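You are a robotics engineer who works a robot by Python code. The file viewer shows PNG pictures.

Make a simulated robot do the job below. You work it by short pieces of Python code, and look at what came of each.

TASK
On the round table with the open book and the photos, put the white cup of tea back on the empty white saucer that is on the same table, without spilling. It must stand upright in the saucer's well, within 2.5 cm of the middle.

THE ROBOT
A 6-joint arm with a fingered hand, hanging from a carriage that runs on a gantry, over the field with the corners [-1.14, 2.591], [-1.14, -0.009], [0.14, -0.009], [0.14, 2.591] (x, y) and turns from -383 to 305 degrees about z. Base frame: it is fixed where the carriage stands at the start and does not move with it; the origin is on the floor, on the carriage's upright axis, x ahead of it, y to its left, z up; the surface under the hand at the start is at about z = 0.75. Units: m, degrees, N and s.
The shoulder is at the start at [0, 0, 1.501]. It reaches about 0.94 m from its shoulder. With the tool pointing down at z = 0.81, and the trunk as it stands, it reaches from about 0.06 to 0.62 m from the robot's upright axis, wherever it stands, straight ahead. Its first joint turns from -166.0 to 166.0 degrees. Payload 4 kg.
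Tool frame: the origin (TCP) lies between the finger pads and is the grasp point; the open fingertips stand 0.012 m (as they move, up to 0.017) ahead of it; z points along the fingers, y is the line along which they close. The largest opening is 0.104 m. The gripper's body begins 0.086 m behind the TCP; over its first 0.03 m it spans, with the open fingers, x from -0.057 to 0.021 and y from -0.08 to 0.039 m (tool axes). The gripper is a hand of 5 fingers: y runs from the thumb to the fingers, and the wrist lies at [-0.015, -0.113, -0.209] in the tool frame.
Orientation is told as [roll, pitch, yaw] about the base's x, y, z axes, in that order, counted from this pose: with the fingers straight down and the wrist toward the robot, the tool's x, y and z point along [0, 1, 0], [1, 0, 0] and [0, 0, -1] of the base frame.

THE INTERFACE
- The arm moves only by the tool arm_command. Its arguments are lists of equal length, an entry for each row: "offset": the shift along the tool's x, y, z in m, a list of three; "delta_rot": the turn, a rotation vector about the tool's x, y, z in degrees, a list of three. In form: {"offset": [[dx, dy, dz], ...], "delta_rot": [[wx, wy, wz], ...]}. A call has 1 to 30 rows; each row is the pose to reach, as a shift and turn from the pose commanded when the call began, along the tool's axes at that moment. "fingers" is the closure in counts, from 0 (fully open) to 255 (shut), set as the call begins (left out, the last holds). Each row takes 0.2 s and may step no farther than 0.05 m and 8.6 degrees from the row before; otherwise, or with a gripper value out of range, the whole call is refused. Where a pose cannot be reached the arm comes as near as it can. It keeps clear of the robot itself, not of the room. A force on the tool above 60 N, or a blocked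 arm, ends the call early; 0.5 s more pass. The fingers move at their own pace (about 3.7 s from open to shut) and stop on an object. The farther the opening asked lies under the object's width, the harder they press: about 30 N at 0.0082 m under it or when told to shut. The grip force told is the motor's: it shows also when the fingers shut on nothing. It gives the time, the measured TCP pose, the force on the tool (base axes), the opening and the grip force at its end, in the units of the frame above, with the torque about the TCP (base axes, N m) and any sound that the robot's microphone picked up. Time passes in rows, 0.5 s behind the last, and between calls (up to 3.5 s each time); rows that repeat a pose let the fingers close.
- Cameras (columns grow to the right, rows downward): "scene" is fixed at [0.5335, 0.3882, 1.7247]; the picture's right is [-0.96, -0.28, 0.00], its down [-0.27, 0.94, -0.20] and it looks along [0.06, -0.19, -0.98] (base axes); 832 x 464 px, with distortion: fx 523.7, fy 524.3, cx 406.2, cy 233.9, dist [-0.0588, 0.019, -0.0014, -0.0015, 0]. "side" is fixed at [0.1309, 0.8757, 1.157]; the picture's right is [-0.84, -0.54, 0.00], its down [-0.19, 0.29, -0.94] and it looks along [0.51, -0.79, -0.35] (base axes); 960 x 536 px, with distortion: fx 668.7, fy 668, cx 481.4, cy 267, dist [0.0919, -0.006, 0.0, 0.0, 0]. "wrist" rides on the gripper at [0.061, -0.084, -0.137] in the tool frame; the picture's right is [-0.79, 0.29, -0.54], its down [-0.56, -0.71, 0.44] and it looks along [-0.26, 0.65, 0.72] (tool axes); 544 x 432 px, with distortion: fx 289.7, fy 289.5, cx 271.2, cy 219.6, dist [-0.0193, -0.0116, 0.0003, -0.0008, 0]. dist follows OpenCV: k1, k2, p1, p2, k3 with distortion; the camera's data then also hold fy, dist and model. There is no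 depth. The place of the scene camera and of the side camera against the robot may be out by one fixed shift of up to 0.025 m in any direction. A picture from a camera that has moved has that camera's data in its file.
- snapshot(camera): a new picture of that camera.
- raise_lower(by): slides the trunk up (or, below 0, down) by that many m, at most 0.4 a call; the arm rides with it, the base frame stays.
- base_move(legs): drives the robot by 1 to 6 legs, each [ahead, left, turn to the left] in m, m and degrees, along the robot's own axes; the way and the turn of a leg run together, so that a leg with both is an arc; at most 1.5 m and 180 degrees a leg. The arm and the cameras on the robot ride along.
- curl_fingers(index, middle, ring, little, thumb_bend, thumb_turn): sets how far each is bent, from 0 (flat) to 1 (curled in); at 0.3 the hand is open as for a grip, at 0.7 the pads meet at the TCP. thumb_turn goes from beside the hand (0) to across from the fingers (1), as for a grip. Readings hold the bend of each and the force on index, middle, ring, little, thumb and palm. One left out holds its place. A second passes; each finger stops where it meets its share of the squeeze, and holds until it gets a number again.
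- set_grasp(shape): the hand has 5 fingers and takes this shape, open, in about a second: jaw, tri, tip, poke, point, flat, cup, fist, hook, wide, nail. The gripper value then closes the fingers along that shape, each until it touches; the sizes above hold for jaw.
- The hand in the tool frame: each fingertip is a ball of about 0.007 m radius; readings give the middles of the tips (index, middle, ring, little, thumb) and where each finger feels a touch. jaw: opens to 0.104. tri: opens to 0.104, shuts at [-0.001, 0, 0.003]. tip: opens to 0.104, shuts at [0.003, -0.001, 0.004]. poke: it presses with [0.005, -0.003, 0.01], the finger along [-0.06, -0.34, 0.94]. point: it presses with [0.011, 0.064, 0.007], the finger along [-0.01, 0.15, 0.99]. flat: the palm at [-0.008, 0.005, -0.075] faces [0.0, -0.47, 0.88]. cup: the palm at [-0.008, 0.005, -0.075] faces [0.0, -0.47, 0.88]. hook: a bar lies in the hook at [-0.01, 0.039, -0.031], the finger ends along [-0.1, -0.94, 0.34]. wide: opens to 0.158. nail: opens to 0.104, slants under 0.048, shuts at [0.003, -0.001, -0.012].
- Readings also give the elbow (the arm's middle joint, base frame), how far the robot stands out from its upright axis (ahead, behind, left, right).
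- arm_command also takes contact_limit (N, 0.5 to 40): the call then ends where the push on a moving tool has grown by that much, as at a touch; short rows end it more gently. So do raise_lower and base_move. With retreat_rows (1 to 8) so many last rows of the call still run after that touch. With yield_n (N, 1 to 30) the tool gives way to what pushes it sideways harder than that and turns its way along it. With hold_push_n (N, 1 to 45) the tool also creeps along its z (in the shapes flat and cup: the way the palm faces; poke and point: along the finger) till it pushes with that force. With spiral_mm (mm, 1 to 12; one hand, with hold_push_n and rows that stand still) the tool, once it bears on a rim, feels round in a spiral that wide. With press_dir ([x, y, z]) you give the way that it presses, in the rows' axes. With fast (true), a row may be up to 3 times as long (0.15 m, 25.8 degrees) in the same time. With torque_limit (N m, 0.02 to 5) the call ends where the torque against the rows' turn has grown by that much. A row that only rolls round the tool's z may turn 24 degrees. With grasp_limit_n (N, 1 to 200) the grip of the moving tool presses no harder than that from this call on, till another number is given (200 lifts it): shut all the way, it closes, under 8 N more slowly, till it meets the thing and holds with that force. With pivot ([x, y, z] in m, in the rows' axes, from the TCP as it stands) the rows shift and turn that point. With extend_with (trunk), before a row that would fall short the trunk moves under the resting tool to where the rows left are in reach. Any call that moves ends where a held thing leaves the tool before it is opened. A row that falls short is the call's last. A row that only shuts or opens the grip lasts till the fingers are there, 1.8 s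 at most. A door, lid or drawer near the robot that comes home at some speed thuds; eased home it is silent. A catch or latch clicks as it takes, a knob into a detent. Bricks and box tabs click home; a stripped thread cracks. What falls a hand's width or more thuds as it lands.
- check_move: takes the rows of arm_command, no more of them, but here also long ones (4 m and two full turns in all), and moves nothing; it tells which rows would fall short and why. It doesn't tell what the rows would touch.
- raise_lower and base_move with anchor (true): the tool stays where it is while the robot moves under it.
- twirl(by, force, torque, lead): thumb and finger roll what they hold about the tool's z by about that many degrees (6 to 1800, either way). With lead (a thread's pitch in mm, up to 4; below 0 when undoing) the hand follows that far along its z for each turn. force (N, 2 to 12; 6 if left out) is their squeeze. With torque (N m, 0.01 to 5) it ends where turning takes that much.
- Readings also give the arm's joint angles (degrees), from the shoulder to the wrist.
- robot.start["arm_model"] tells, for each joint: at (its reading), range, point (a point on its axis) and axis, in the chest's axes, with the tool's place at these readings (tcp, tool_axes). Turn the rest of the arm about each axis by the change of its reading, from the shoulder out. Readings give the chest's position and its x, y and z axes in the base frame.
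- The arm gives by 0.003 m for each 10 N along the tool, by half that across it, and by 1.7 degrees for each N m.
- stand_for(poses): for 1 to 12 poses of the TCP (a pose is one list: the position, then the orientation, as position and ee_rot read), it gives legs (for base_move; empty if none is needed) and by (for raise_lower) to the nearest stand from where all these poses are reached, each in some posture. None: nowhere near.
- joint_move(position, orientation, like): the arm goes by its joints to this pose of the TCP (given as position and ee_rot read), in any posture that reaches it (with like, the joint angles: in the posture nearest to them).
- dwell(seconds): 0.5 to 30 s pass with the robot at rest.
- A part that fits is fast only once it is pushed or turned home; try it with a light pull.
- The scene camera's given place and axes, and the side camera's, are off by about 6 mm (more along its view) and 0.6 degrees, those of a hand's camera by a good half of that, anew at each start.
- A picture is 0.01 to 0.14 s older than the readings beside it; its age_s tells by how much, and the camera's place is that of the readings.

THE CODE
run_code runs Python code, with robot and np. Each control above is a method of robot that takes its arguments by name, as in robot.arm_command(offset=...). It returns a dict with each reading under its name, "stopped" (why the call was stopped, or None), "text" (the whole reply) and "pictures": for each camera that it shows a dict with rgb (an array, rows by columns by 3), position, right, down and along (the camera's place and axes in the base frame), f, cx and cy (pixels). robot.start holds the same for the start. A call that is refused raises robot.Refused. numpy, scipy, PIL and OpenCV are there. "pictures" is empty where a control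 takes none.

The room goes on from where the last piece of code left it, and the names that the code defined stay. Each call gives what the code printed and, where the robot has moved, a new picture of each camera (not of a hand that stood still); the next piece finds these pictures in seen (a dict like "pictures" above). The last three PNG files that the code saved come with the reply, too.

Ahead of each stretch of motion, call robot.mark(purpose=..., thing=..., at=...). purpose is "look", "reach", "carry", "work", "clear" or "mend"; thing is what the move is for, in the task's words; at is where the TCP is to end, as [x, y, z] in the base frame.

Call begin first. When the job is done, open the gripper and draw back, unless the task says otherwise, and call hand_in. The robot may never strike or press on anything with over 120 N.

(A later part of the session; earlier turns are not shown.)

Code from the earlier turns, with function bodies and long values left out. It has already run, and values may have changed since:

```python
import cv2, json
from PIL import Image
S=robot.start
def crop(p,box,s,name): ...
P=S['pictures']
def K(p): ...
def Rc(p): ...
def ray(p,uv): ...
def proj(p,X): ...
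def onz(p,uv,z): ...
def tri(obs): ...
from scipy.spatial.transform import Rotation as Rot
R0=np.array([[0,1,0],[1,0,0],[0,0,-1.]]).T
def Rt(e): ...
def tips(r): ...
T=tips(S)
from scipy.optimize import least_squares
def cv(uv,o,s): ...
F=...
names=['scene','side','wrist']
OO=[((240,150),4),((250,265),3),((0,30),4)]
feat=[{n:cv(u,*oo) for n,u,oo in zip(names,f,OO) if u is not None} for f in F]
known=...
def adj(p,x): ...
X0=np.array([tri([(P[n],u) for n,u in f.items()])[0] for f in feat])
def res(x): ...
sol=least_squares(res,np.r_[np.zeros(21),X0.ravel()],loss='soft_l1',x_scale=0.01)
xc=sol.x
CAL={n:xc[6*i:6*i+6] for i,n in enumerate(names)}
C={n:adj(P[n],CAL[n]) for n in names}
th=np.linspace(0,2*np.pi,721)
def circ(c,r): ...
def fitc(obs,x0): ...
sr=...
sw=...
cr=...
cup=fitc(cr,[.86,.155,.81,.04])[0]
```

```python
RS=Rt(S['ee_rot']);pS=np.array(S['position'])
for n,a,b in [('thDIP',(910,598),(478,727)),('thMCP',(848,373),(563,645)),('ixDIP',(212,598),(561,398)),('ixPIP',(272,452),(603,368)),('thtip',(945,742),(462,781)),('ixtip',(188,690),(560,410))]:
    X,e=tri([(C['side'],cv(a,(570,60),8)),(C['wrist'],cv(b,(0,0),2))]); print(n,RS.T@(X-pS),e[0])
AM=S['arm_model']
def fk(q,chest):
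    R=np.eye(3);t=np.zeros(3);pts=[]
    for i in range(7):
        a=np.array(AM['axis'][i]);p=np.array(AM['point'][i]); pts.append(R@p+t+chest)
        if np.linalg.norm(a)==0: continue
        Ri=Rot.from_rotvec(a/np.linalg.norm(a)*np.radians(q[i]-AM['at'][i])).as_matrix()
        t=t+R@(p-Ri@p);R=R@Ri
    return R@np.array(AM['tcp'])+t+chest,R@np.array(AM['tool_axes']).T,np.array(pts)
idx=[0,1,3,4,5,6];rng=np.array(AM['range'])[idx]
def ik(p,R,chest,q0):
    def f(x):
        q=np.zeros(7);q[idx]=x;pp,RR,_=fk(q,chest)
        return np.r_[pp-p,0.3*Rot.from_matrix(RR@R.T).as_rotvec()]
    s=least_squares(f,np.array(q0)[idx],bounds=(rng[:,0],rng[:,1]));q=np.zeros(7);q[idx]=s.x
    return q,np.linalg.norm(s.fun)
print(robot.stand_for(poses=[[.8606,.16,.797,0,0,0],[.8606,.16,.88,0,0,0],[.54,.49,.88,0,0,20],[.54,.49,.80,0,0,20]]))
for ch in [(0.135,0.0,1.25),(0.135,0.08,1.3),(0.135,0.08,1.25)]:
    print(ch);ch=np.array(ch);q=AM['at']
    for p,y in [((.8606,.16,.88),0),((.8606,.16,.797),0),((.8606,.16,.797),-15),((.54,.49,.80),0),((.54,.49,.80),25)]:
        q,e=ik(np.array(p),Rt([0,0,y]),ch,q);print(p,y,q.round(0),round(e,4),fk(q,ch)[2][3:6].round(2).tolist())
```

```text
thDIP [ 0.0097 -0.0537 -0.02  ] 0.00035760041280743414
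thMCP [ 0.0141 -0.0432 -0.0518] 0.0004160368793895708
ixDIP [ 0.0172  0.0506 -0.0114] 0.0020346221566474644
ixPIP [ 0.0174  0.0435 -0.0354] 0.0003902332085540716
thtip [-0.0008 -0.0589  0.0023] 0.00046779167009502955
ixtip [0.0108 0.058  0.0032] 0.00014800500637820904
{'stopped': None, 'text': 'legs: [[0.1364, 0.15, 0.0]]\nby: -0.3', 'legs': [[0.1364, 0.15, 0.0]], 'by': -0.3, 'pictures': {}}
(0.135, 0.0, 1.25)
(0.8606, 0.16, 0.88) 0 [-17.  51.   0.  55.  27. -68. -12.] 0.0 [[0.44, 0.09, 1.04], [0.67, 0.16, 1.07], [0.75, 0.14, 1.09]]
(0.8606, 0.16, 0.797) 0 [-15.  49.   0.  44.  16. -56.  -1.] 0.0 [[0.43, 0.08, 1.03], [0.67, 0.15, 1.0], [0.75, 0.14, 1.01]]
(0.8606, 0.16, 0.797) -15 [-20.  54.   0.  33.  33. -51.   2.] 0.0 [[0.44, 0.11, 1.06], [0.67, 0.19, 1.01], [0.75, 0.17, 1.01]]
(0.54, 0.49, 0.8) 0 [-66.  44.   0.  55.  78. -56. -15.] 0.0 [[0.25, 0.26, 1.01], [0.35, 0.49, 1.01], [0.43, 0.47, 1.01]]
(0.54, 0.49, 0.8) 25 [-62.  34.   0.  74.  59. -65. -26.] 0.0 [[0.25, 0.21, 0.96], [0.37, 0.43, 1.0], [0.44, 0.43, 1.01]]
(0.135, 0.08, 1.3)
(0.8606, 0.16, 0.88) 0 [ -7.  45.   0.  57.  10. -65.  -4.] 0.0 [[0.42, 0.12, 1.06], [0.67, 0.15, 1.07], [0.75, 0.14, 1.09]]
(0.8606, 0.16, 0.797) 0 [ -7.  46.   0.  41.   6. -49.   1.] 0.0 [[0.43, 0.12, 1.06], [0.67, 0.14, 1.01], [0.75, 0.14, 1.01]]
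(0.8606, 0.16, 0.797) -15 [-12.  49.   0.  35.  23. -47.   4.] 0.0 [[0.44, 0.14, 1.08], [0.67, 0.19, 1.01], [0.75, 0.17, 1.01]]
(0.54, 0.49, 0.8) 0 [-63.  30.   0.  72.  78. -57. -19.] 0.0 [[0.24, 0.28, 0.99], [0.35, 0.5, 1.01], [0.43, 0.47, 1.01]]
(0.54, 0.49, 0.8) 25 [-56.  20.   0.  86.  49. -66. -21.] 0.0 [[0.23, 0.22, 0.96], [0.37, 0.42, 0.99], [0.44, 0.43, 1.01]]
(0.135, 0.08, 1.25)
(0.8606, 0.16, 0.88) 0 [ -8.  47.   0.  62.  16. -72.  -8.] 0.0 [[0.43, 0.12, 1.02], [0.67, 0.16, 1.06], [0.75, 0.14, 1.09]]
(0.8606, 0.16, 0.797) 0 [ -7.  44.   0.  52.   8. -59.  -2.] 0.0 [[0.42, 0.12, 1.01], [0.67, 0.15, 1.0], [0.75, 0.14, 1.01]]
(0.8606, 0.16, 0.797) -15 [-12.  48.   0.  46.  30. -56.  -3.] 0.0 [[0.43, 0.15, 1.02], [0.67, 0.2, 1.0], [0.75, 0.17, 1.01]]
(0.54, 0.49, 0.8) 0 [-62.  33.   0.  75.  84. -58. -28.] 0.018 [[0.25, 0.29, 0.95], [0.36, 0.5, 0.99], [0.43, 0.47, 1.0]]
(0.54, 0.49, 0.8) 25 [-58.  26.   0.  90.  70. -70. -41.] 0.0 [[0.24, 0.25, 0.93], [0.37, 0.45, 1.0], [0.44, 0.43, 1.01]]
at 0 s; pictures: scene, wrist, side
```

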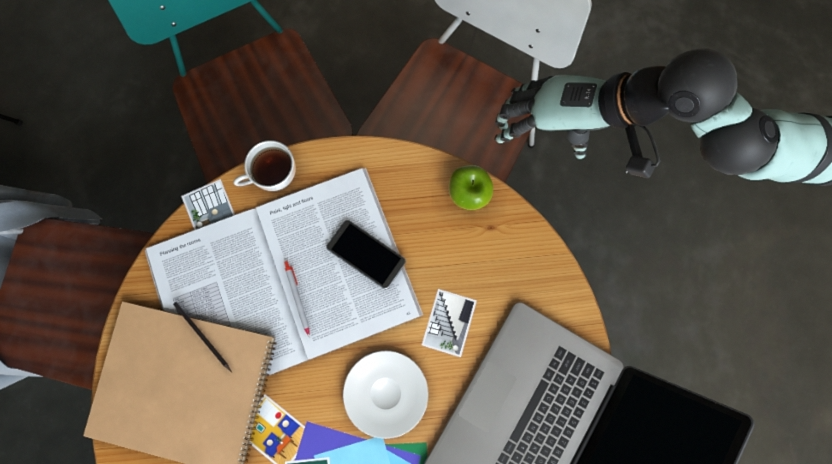

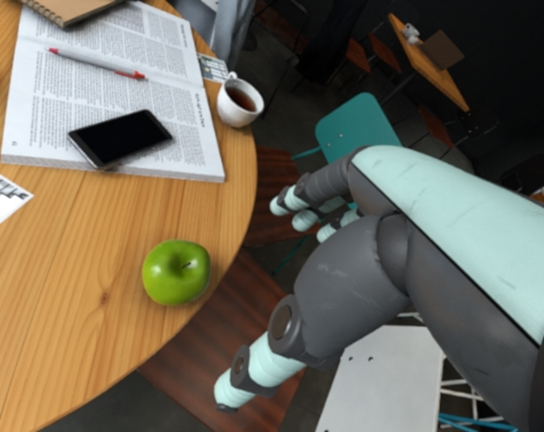

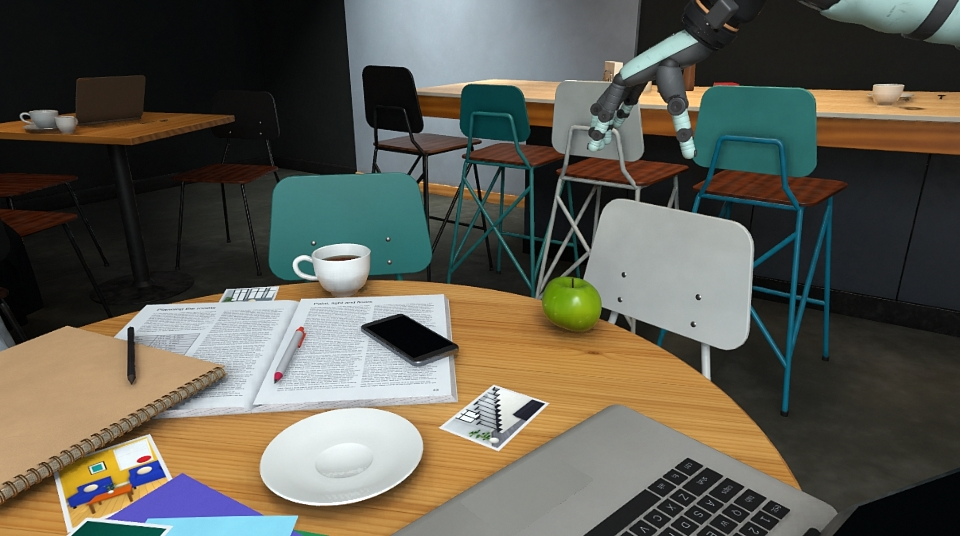

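```python
def show(r):
    for k in ['stopped','time_s','position','ee_rot','force','ft_torque','gripper_width','grasp_force','bend','finger forces','fingertips','joint angles','elbow','chest position']: print(k,r.get(k))
def rows(r,poses):
    p0=np.array(r['position']);Ra=Rt(r['ee_rot'])
    return dict(offset=[(Ra.T@(np.array(p)-p0)).tolist() for p,e in poses],
                delta_rot=[Rot.from_matrix(Ra.T@Rt(e)).as_rotvec(degrees=True).tolist() for p,e in poses])
def mj(n):
    t=np.arange(1,n+1)/n; return 10*t**3-15*t**4+6*t**5
def line(r,p,e,n):
    p0=np.array(r['position']);e0=np.array(r['ee_rot'])
    return [(p0+(np.array(p)-p0)*s,e0+(np.array(e)-e0)*s) for s in mj(n)]
EG=[0,0,-12]
G=cup[:3]+Rt(EG)@np.array([0.005,0,0]);print(G)
robot.mark(purpose='reach',thing='white cup of tea',at=[float(G[0]),float(G[1]),0.797])
r=robot.set_grasp(shape='wide')
r=robot.base_move(legs=[[0.135,0.05,0]]);show(r)
rw=rows(r,line(r,[G[0],G[1],1.06],EG,13))
ck=robot.check_move(**rw);print(ck['text'])
```

```text
[0.8616 0.1603 0.8113]
stopped None
time_s 2.4
position [0.5548, 0.1101, 1.0042]
ee_rot [0.0, 0.0, 0.0]
force [-0.1, 0.3, 1.0]
ft_torque [-0.01, 0.03, 0.01]
gripper_width 0.1561
grasp_force 0.0
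bend [0.11, 0.14, 0.1, 0.0, 0.0, 0.96]
finger forces [0.0, 0.0, 0.1, 0.0, 0.0, 0.1]
fingertips [[0.0145, 0.0843, -0.0167], [-0.0103, 0.0864, -0.0157], [-0.0346, 0.086, -0.0192], [-0.0603, 0.0779, -0.0407], [0.0007, -0.085, -0.014]]
joint angles [-18.1, -3.0, 0.0, 117.1, 43.5, -74.4, -27.8]
elbow [0.1503, 0.0552, 1.1241]
chest position [0.1313, 0.0505, 1.5016]
every row is in reach
fingertips at the last pose, as now bent (base frame): [[0.949, 0.158, 1.076], [0.945, 0.134, 1.075], [0.94, 0.111, 1.079], [0.926, 0.087, 1.099], [0.779, 0.179, 1.074]]
at 2 s; pictures: scene, wrist, side
```

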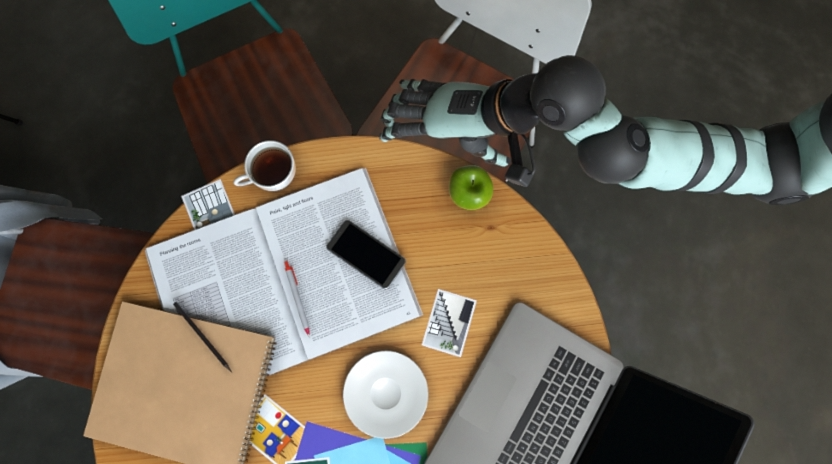

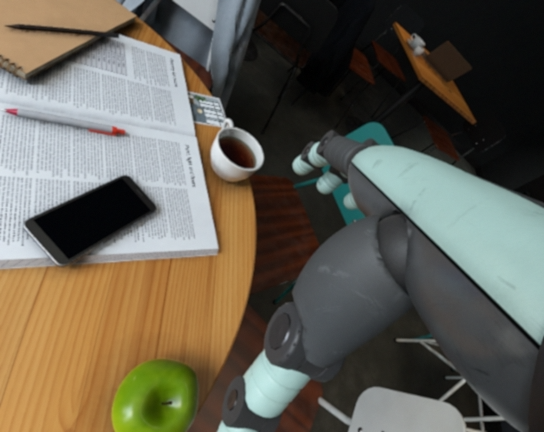

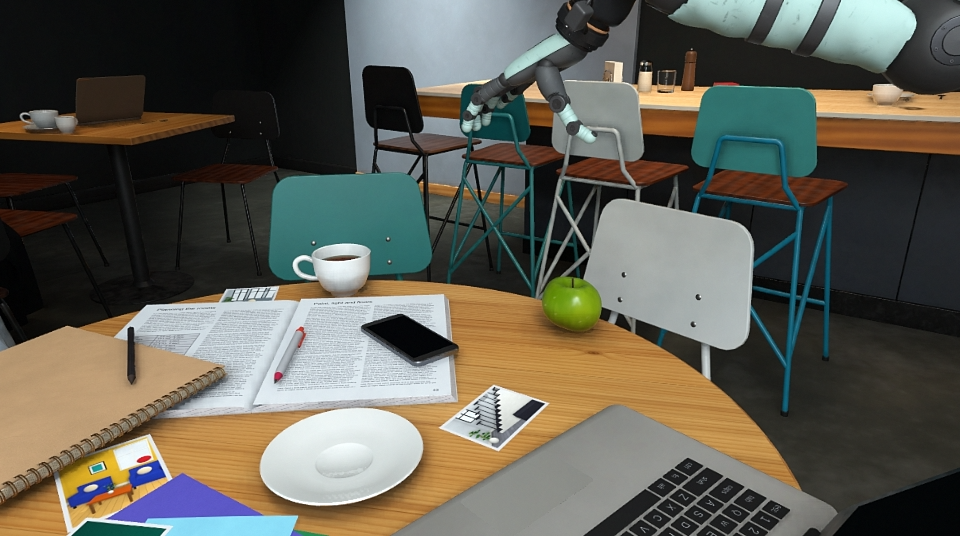

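```python
W1=seen['wrist']
r=robot.arm_command(**rw,fingers=55);show(r);W2=r['pictures'].get('wrist');r2=r
if r['stopped'] is None and abs(r['position'][2]-1.06)<0.005:
    r=robot.raise_lower(by=-0.215);show(r)
```

```text
stopped None
time_s 5.3
position [0.8641, 0.1619, 1.0581]
ee_rot [0.2, 0.1, -11.8]
force [0.2, 0.9, -0.2]
ft_torque [0.02, 0.01, -0.01]
gripper_width 0.125
grasp_force 0.1
bend [0.25, 0.25, 0.23, 0.17, 0.01, 0.97]
finger forces [0.0, 0.0, 0.0, 0.0, 0.0, 0.0]
fingertips [[0.0122, 0.0681, -0.0029], [-0.0099, 0.069, -0.002], [-0.0319, 0.0692, -0.005], [-0.0564, 0.0642, -0.0252], [0.0009, -0.0685, -0.0025]]
joint angles [-14.3, 49.9, 0.0, 43.4, 28.0, -56.0, -2.2]
elbow [0.4322, 0.1276, 1.287]
chest position [0.1317, 0.0507, 1.5016]
stopped None
time_s 8.7
position [0.8625, 0.1637, 0.8442]
ee_rot [0.2, 0.1, -11.8]
force [0.2, 0.3, -0.8]
ft_torque [-0.05, 0.01, 0.01]
gripper_width 0.1251
grasp_force 0.0
bend [0.25, 0.25, 0.23, 0.17, 0.01, 0.97]
finger forces [0.0, 0.0, 0.0, 0.0, 0.0, 0.0]
fingertips [[0.0122, 0.0681, -0.0029], [-0.0099, 0.069, -0.002], [-0.0319, 0.0692, -0.005], [-0.0564, 0.0642, -0.0252], [0.0009, -0.0685, -0.0025]]
joint angles [-14.3, 49.8, 0.0, 43.6, 28.2, -56.1, -2.4]
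elbow [0.433, 0.132, 1.0714]
chest position [0.1327, 0.0509, 1.2867]
at 9 s; pictures: scene, wrist, side
```

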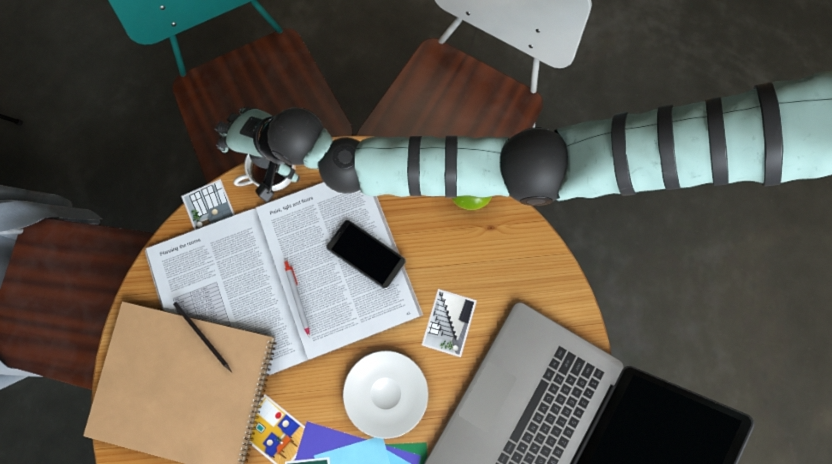

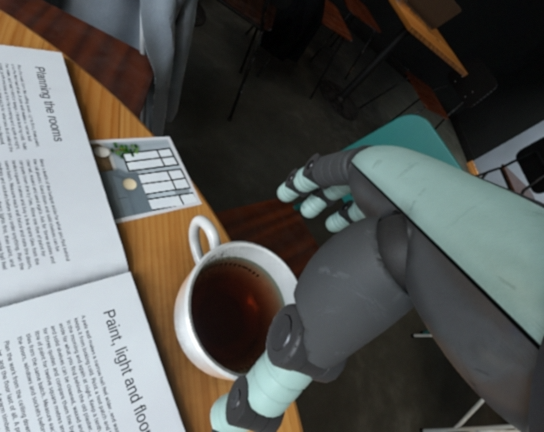

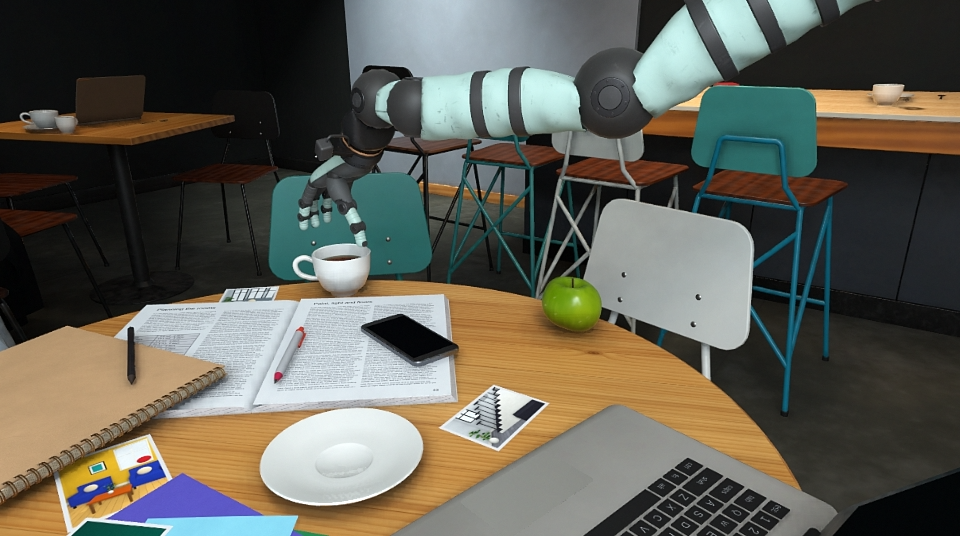

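```python
from PIL import ImageDraw
def over(p,cam,box,s,name,curves=(),pts=()):
    q=adj(p,CAL[cam])
    im=Image.fromarray(np.asarray(p['rgb']).astype(np.uint8)).crop(box);im=im.resize((im.width*s,im.height*s),Image.BICUBIC)
    d=ImageDraw.Draw(im)
    for c in curves:
        for u in ((proj(q,c[::12])+.5-box[:2])*s): d.ellipse([u[0]-1.5,u[1]-1.5,u[0]+1.5,u[1]+1.5],fill='red')
    for X in pts:
        u=(proj(q,X)[0]+.5-box[:2])*s; d.ellipse([u[0]-3,u[1]-3,u[0]+3,u[1]+3],fill='blue')
    im.save(name)
W3=seen['wrist']
over(W3,'wrist',(160,160,380,432),4,'a.png',[circ(cup[:3],cup[3])],tips(r))
over(seen['side'],'side',(270,170,400,310),7,'b.png',[circ(cup[:3],cup[3])],tips(r))
u=proj(adj(W2,CAL['wrist']),cup[:3])[0].astype(int);b2=(u[0]-50,u[1]-50,u[0]+50,u[1]+50);print(b2)
over(W2,'wrist',b2,8,'c.png',[circ(cup[:3],cup[3])])
```

```text
Traceback (most recent call last):
  File "code9", line 15, in <module>
    u=proj(adj(W2,CAL['wrist']),cup[:3])[0].astype(int);b2=(u[0]-50,u[1]-50,u[0]+50,u[1]+50);print(b2)
           ~~~^^^^^^^^^^^^^^^^^
  File "code4", line 15, in adj
    q=dict(p);R=Rc(p); dR=Rot.from_rotvec(x[3:6]).as_matrix()
TypeError: 'NoneType' object is not iterable
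at 9 s; pictures: a.png, b.png
```

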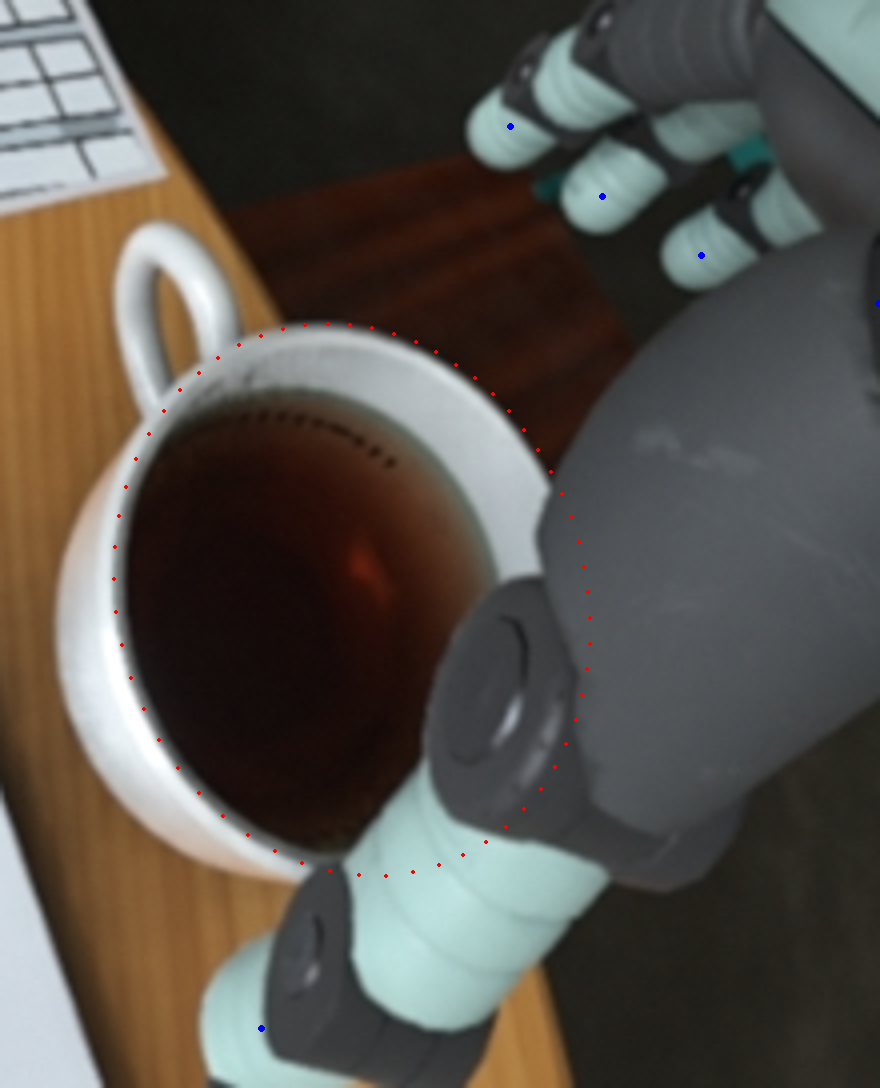

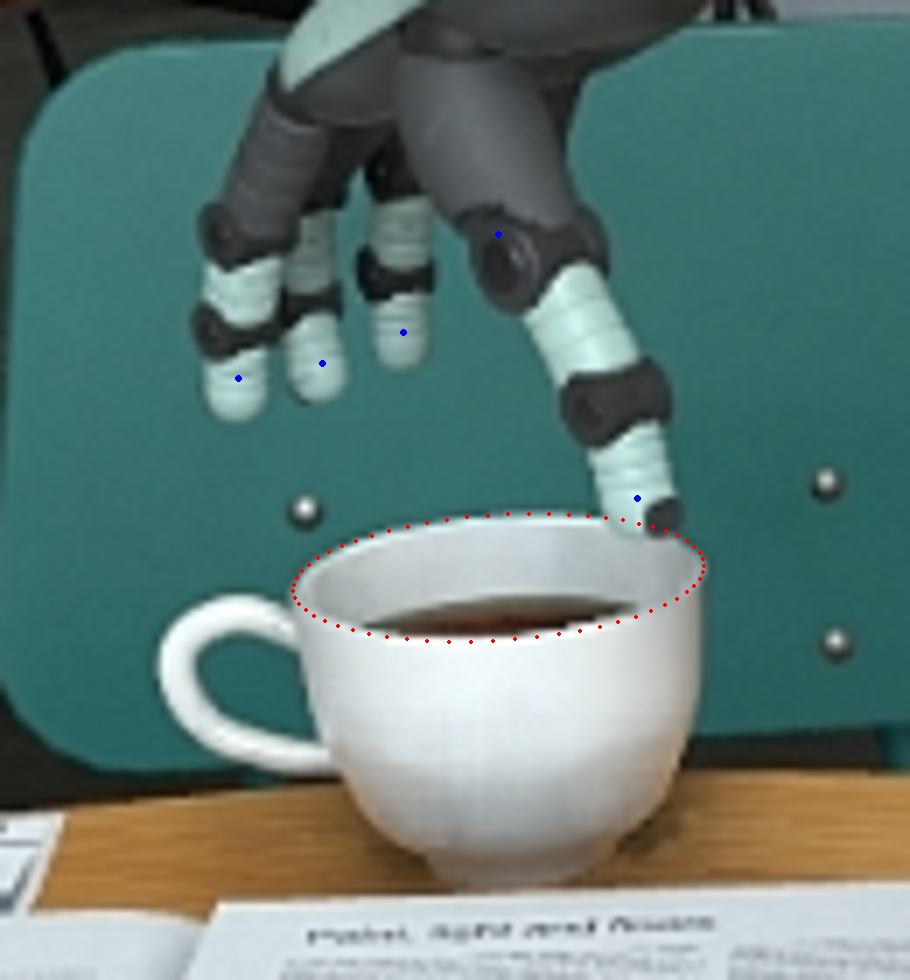

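```python
Gp=[0.8616,0.1610,0.801]
robot.mark(purpose='reach',thing='white cup of tea',at=Gp)
r=robot.arm_command(**rows(r,line(r,Gp,EG,7)),fingers=68,contact_limit=6);show(r)
```

```text
stopped None
time_s 11.1
position [0.8631, 0.16, 0.8002]
ee_rot [-0.2, 0.1, -12.1]
force [-0.1, 0.2, 0.5]
ft_torque [0.0, 0.01, 0.03]
gripper_width 0.1144
grasp_force 0.0
bend [0.27, 0.27, 0.26, 0.25, 0.14, 0.97]
finger forces [0.1, 0.1, 0.1, 0.0, 0.0, 0.0]
fingertips [[0.0126, 0.0641, -0.0013], [-0.01, 0.0645, 0.0003], [-0.0324, 0.0651, -0.0031], [-0.0569, 0.0599, -0.0225], [0.0002, -0.0653, -0.0019]]
joint angles [-13.7, 50.4, 0.0, 34.4, 23.4, -48.2, 3.2]
elbow [0.4382, 0.1287, 1.0789]
chest position [0.1326, 0.0507, 1.2867]
at 11 s; pictures: scene, wrist, side
```

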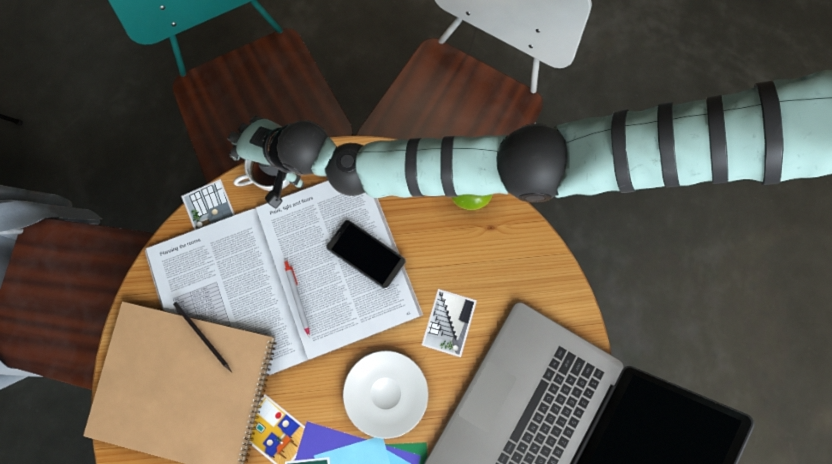

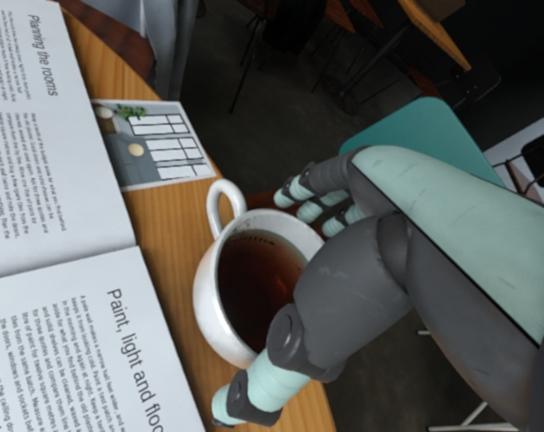

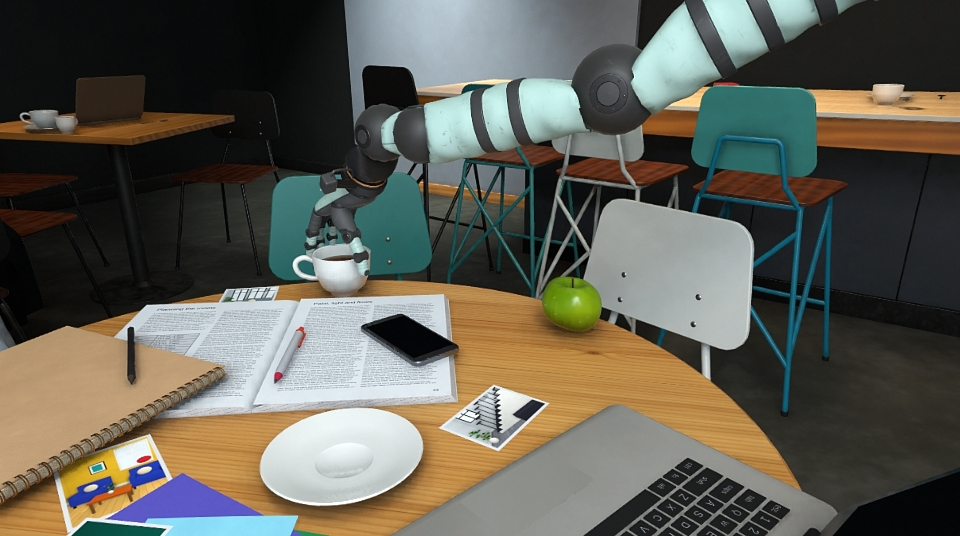

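```python
W4=seen['wrist'];r4=r
r=robot.arm_command(offset=[[0,-0.001,0]]*7,delta_rot=[[0,0,0]]*7,fingers=142,grasp_limit_n=16);show(r);print(r['text'])
sn={c:robot.snapshot(camera=c)['pictures'][c] for c in ['wrist','side']}
over(sn['wrist'],'wrist',(160,160,380,432),4,'a.png',[circ(cup[:3],cup[3])],tips(r))
over(sn['side'],'side',(270,170,400,310),7,'b.png',[circ(cup[:3],cup[3])],tips(r))
```

```text
stopped None
time_s 13.7
position [0.8613, 0.1578, 0.8024]
ee_rot [-0.3, 0.2, -12.1]
force [0.5, 0.1, 1.9]
ft_torque [0.0, 0.13, 0.01]
gripper_width 0.0893
grasp_force 15.5
bend [0.43, 0.41, 0.46, 0.47, 0.33, 0.98]
finger forces [9.8, 6.6, 1.3, 0.0, 18.6, 0.0]
fingertips [[0.0091, 0.0433, 0.0044], [-0.0095, 0.0444, 0.0042], [-0.0291, 0.0378, -0.0001], [-0.0504, 0.0378, -0.0123], [-0.0001, -0.0532, 0.0029]]
joint angles [-13.7, 50.2, 0.0, 35.1, 23.7, -48.8, 2.9]
elbow [0.4354, 0.125, 1.0756]
chest position [0.1329, 0.051, 1.2867]
time_s: 13.7
position: [0.8613, 0.1578, 0.8024]
ee_rot: [-0.3, 0.2, -12.1]
force: [0.5, 0.1, 1.9]
mean force: [-0.46, 0.49, 2.03]
ft_torque: [0.0, 0.13, 0.01]
gripper_width: 0.0893
grasp_force: 15.5
shape: wide
bend: [0.43, 0.41, 0.46, 0.47, 0.33, 0.98]
finger forces: [9.8, 6.6, 1.3, 0.0, 18.6, 0.0]
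fingertips: [[0.0091, 0.0433, 0.0044], [-0.0095, 0.0444, 0.0042], [-0.0291, 0.0378, -0.0001], [-0.0504, 0.0378, -0.0123], [-0.0001, -0.0532, 0.0029]]
touch: [[0.0084, 0.0389, 0.0033], [-0.009, 0.0409, 0.0043], [-0.0247, 0.0343, 0.0002], -, [-0.0007, -0.0463, -0.0139]]
joint angles: [-13.7, 50.2, 0.0, 35.1, 23.7, -48.8, 2.9]
elbow: [0.4354, 0.125, 1.0756]
joints allow a turn about the tool's z of: [10.0, -40.0]
trunk travel left (down, up): [-0.236, 0.362]
robot x, y, heading: [0.1302, 0.0457, 0.0]
stands out: [0.799, 0.094, 0.209, 0.094]
chest position: [0.1329, 0.051, 1.2867]
chest axes: [[1.0, 0.0014, 0.0001], [-0.0014, 1.0, 0.0001], [-0.0001, -0.0001, 1.0]]
at 14 s; pictures: scene, wrist, side, a.png, b.png
```

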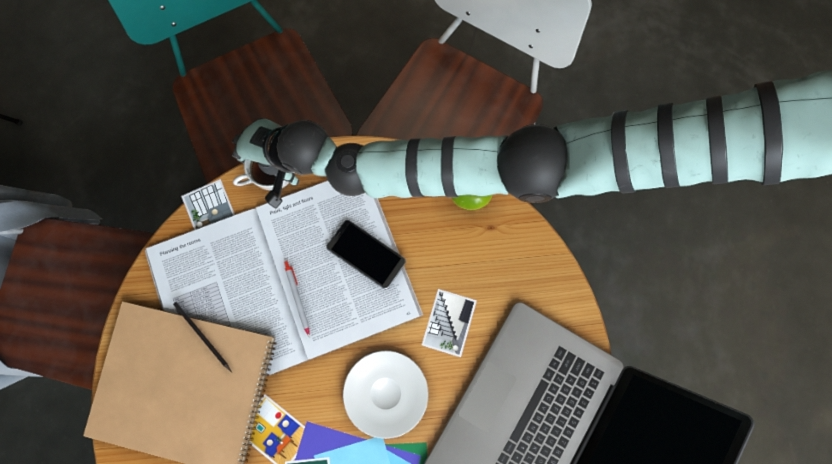

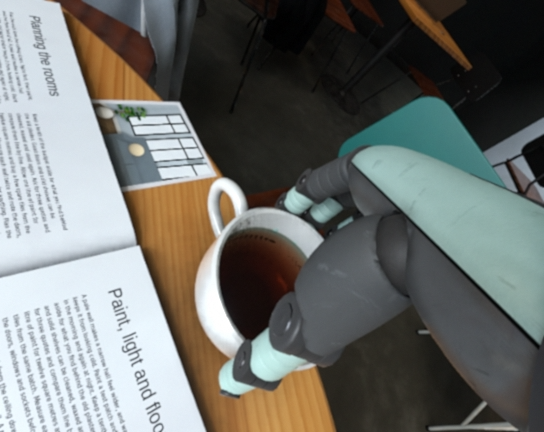

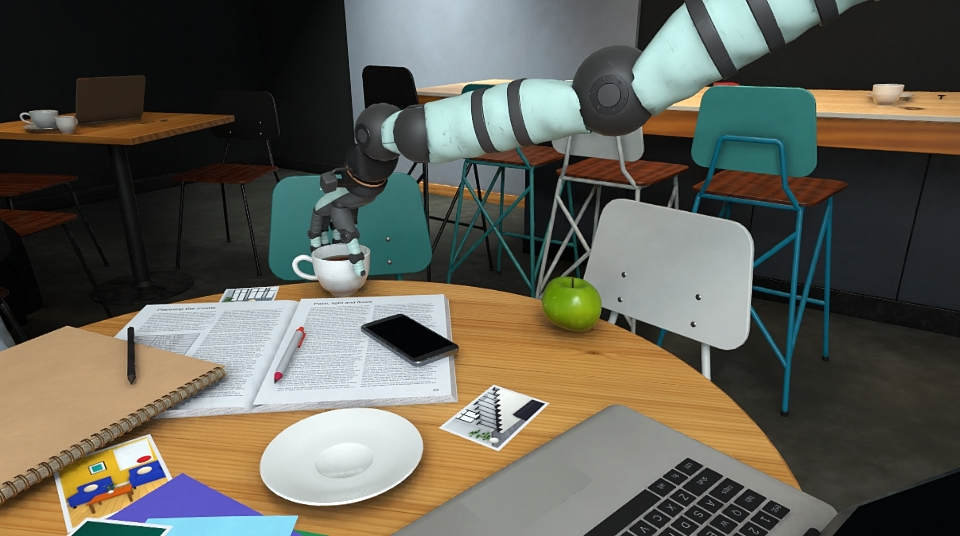

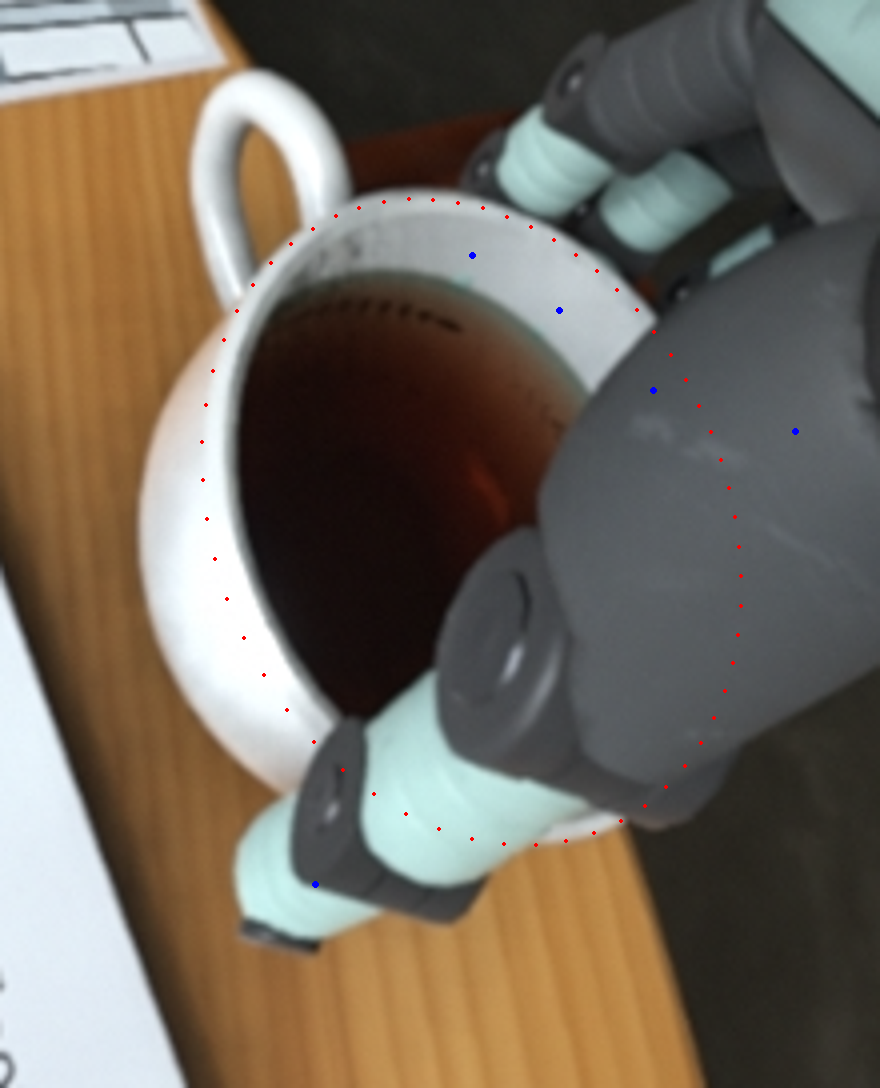

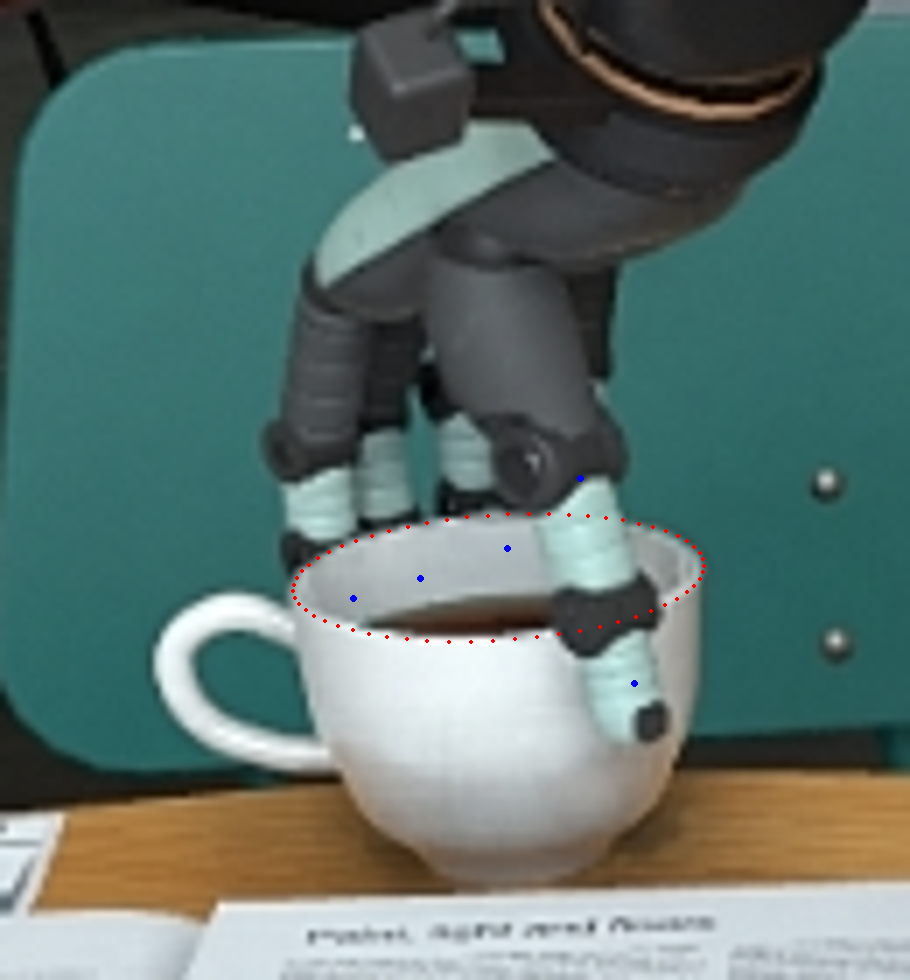

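```python
r5=r;W5=sn['wrist']
robot.mark(purpose='carry',thing='white cup of tea',at=[0.542,0.491,0.806])
r=robot.arm_command(**rows(r,line(r,np.array(r['position'])+[-0.004,0.004,0.06],r['ee_rot'],9)));show(r)
print(r.get('touch'))
sn={c:robot.snapshot(camera=c)['pictures'][c] for c in ['wrist','side']}
dp=np.array(r['position'])-np.array(r5['position'])
over(sn['wrist'],'wrist',(160,160,380,432),4,'a.png',[circ(cup[:3]+dp,cup[3])],tips(r))
over(sn['side'],'side',(270,160,400,300),7,'b.png',[circ(cup[:3]+dp,cup[3])],tips(r))
```

```text
stopped None
time_s 15.9
position [0.856, 0.1628, 0.8596]
ee_rot [-0.2, 0.1, -12.1]
force [0.2, 0.1, -3.5]
ft_torque [0.0, 0.01, -0.01]
gripper_width 0.0832
grasp_force 15.6
bend [0.42, 0.42, 0.46, 0.47, 0.33, 0.98]
finger forces [9.6, 6.6, 1.5, 0.0, 17.1, 0.1]
fingertips [[0.0091, 0.0433, 0.0044], [-0.0095, 0.0444, 0.0042], [-0.0291, 0.0378, -0.0001], [-0.0504, 0.0378, -0.0123], [0.0007, -0.0546, 0.0027]]
joint angles [-15.1, 48.9, 0.0, 48.1, 32.7, -59.0, -6.5]
elbow [0.427, 0.1312, 1.0674]
chest position [0.1326, 0.0509, 1.2867]
[[0.0079, 0.0387, 0.0044], [-0.0101, 0.0398, 0.0041], [-0.0261, 0.0337, -0.0006], None, [0.001, -0.0461, -0.0135]]
at 16 s; pictures: scene, wrist, side, a.png, b.png
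```

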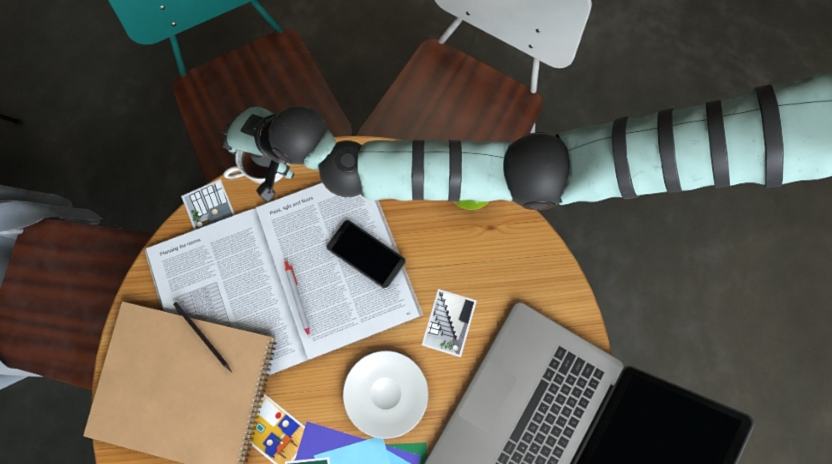

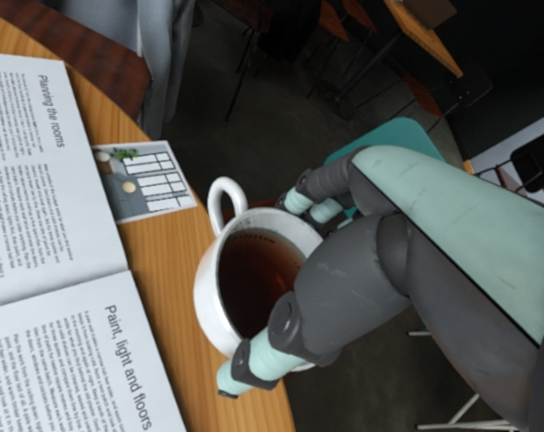

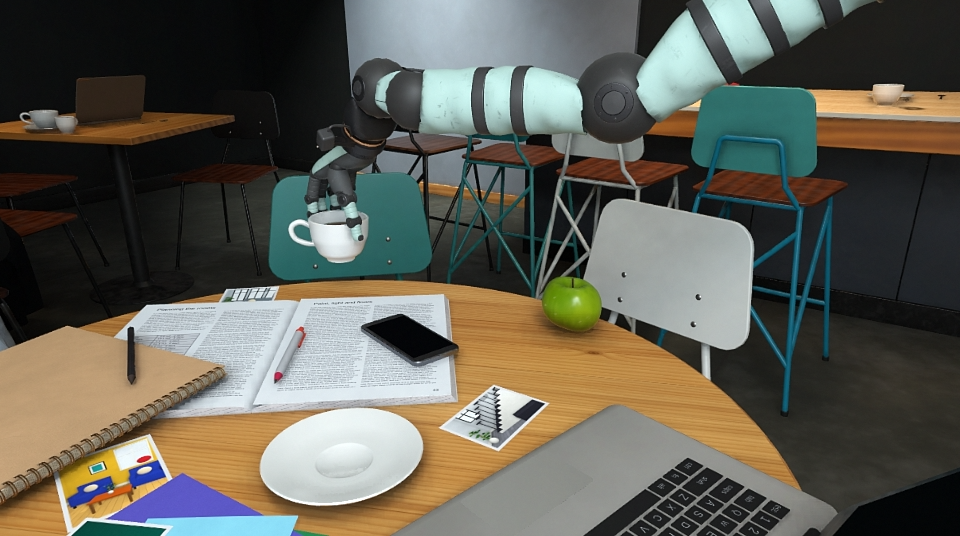

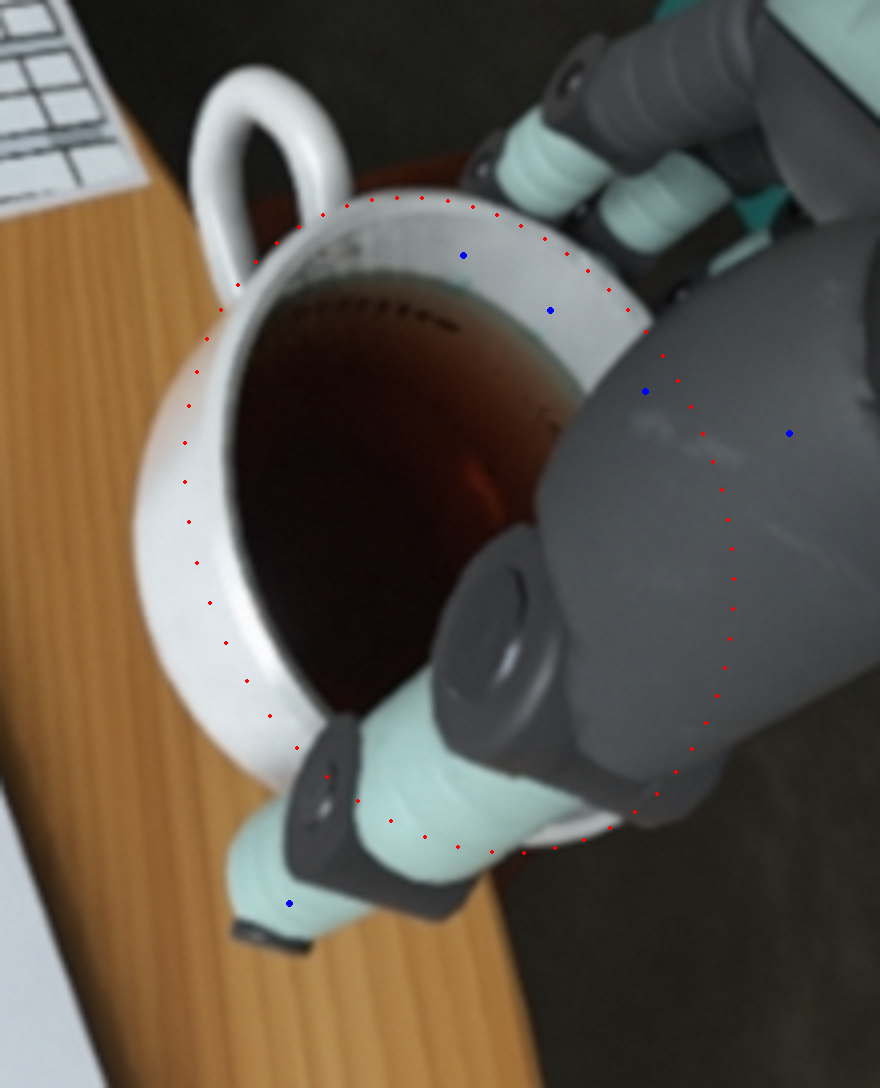

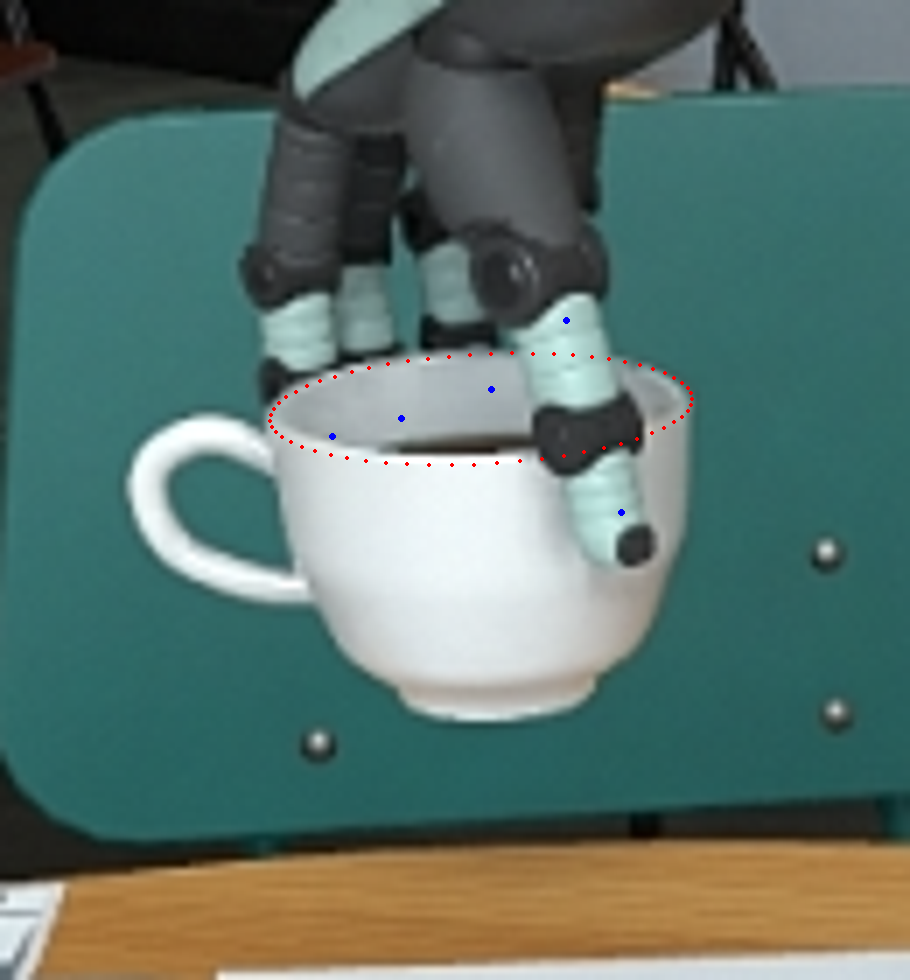

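```python
r6=r;W6=sn['wrist']
SA=np.array([0.5404,0.4854,0.7537])
cin=np.array([-0.0045,-0.002,0])
EP=[0,0,15]
Pp=SA-Rt(EP)@cin;Pp[2]=r['position'][2]
n=24
ps=line(r,Pp,EP,n)
dz=np.r_[np.zeros(n-11),mj(11)]*(0.828-Pp[2])
ps=[(p+[0,0,d],e) for (p,e),d in zip(ps,dz)]
q=r['joint angles'];ch=np.array(r['chest position']);ok=True
for p,e in ps[3::4]+[(np.r_[Pp[:2],0.80],EP)]:
    q,er=ik(p,Rt(e),ch,q);print(p,q.round(0),round(er,4),fk(q,ch)[2][3]);ok&=er<1e-3 and abs(q[4])<80
rw=rows(r,ps);ck=robot.check_move(**rw);print(ck['text'])
if ok and ck['text'].startswith('every row'):
    robot.mark(purpose='carry',thing='white cup of tea',at=[float(Pp[0]),float(Pp[1]),0.806])
    r=robot.arm_command(**rw);show(r)
```

```text
[0.8448 0.1744 0.8596] [-17.  47.   0.  52.  36. -61.  -9.] 0.0 [0.4195 0.1366 1.0565]
[0.7899 0.2315 0.8596] [-24.  40.   0.  66.  48. -65. -20.] 0.0 [0.3805 0.1613 1.0239]
[0.6986 0.3265 0.8596] [-38.  35.   0.  77.  67. -67. -35.] 0.0 [0.3276 0.2011 1.0002]
[0.6072 0.4215 0.8555] [-52.  33.   0.  81.  79. -66. -42.] 0.0 [0.2799 0.2369 0.9928]
[0.5523 0.4786 0.8361] [-60.  32.   0.  79.  75. -64. -35.] 0.0 [0.2485 0.2489 0.9866]
[0.5412 0.4903 0.828 ] [-61.  31.   0.  78.  73. -63. -32.] 0.0 [0.2417 0.2493 0.9844]
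[0.5412 0.4903 0.8   ] [-61.  29.   0.  76.  65. -62. -22.] 0.0 [0.2369 0.2368 0.9749]
every row is in reach
fingertips at the last pose, as now bent (base frame): [[0.581, 0.51, 0.824], [0.587, 0.492, 0.824], [0.586, 0.472, 0.828], [0.591, 0.451, 0.84], [0.489, 0.478, 0.825]]
stopped None
time_s 21.3
position [0.5427, 0.4908, 0.8277]
ee_rot [-0.1, 0.1, 15.0]
force [-0.6, 1.4, -3.2]
ft_torque [-0.03, -0.02, 0.0]
gripper_width 0.0831
grasp_force 16.0
bend [0.43, 0.42, 0.46, 0.47, 0.33, 0.98]
finger forces [8.8, 5.9, 1.2, 0.1, 15.6, 0.1]
fingertips [[0.009, 0.0424, 0.004], [-0.0095, 0.0444, 0.0042], [-0.0291, 0.0378, -0.0001], [-0.0504, 0.0378, -0.0123], [0.0007, -0.0541, 0.0035]]
joint angles [-61.0, 31.5, 0.0, 77.3, 72.5, -62.9, -30.8]
elbow [0.2417, 0.2502, 0.985]
chest position [0.1326, 0.0507, 1.2867]
at 22 s; pictures: scene, wrist, side
```

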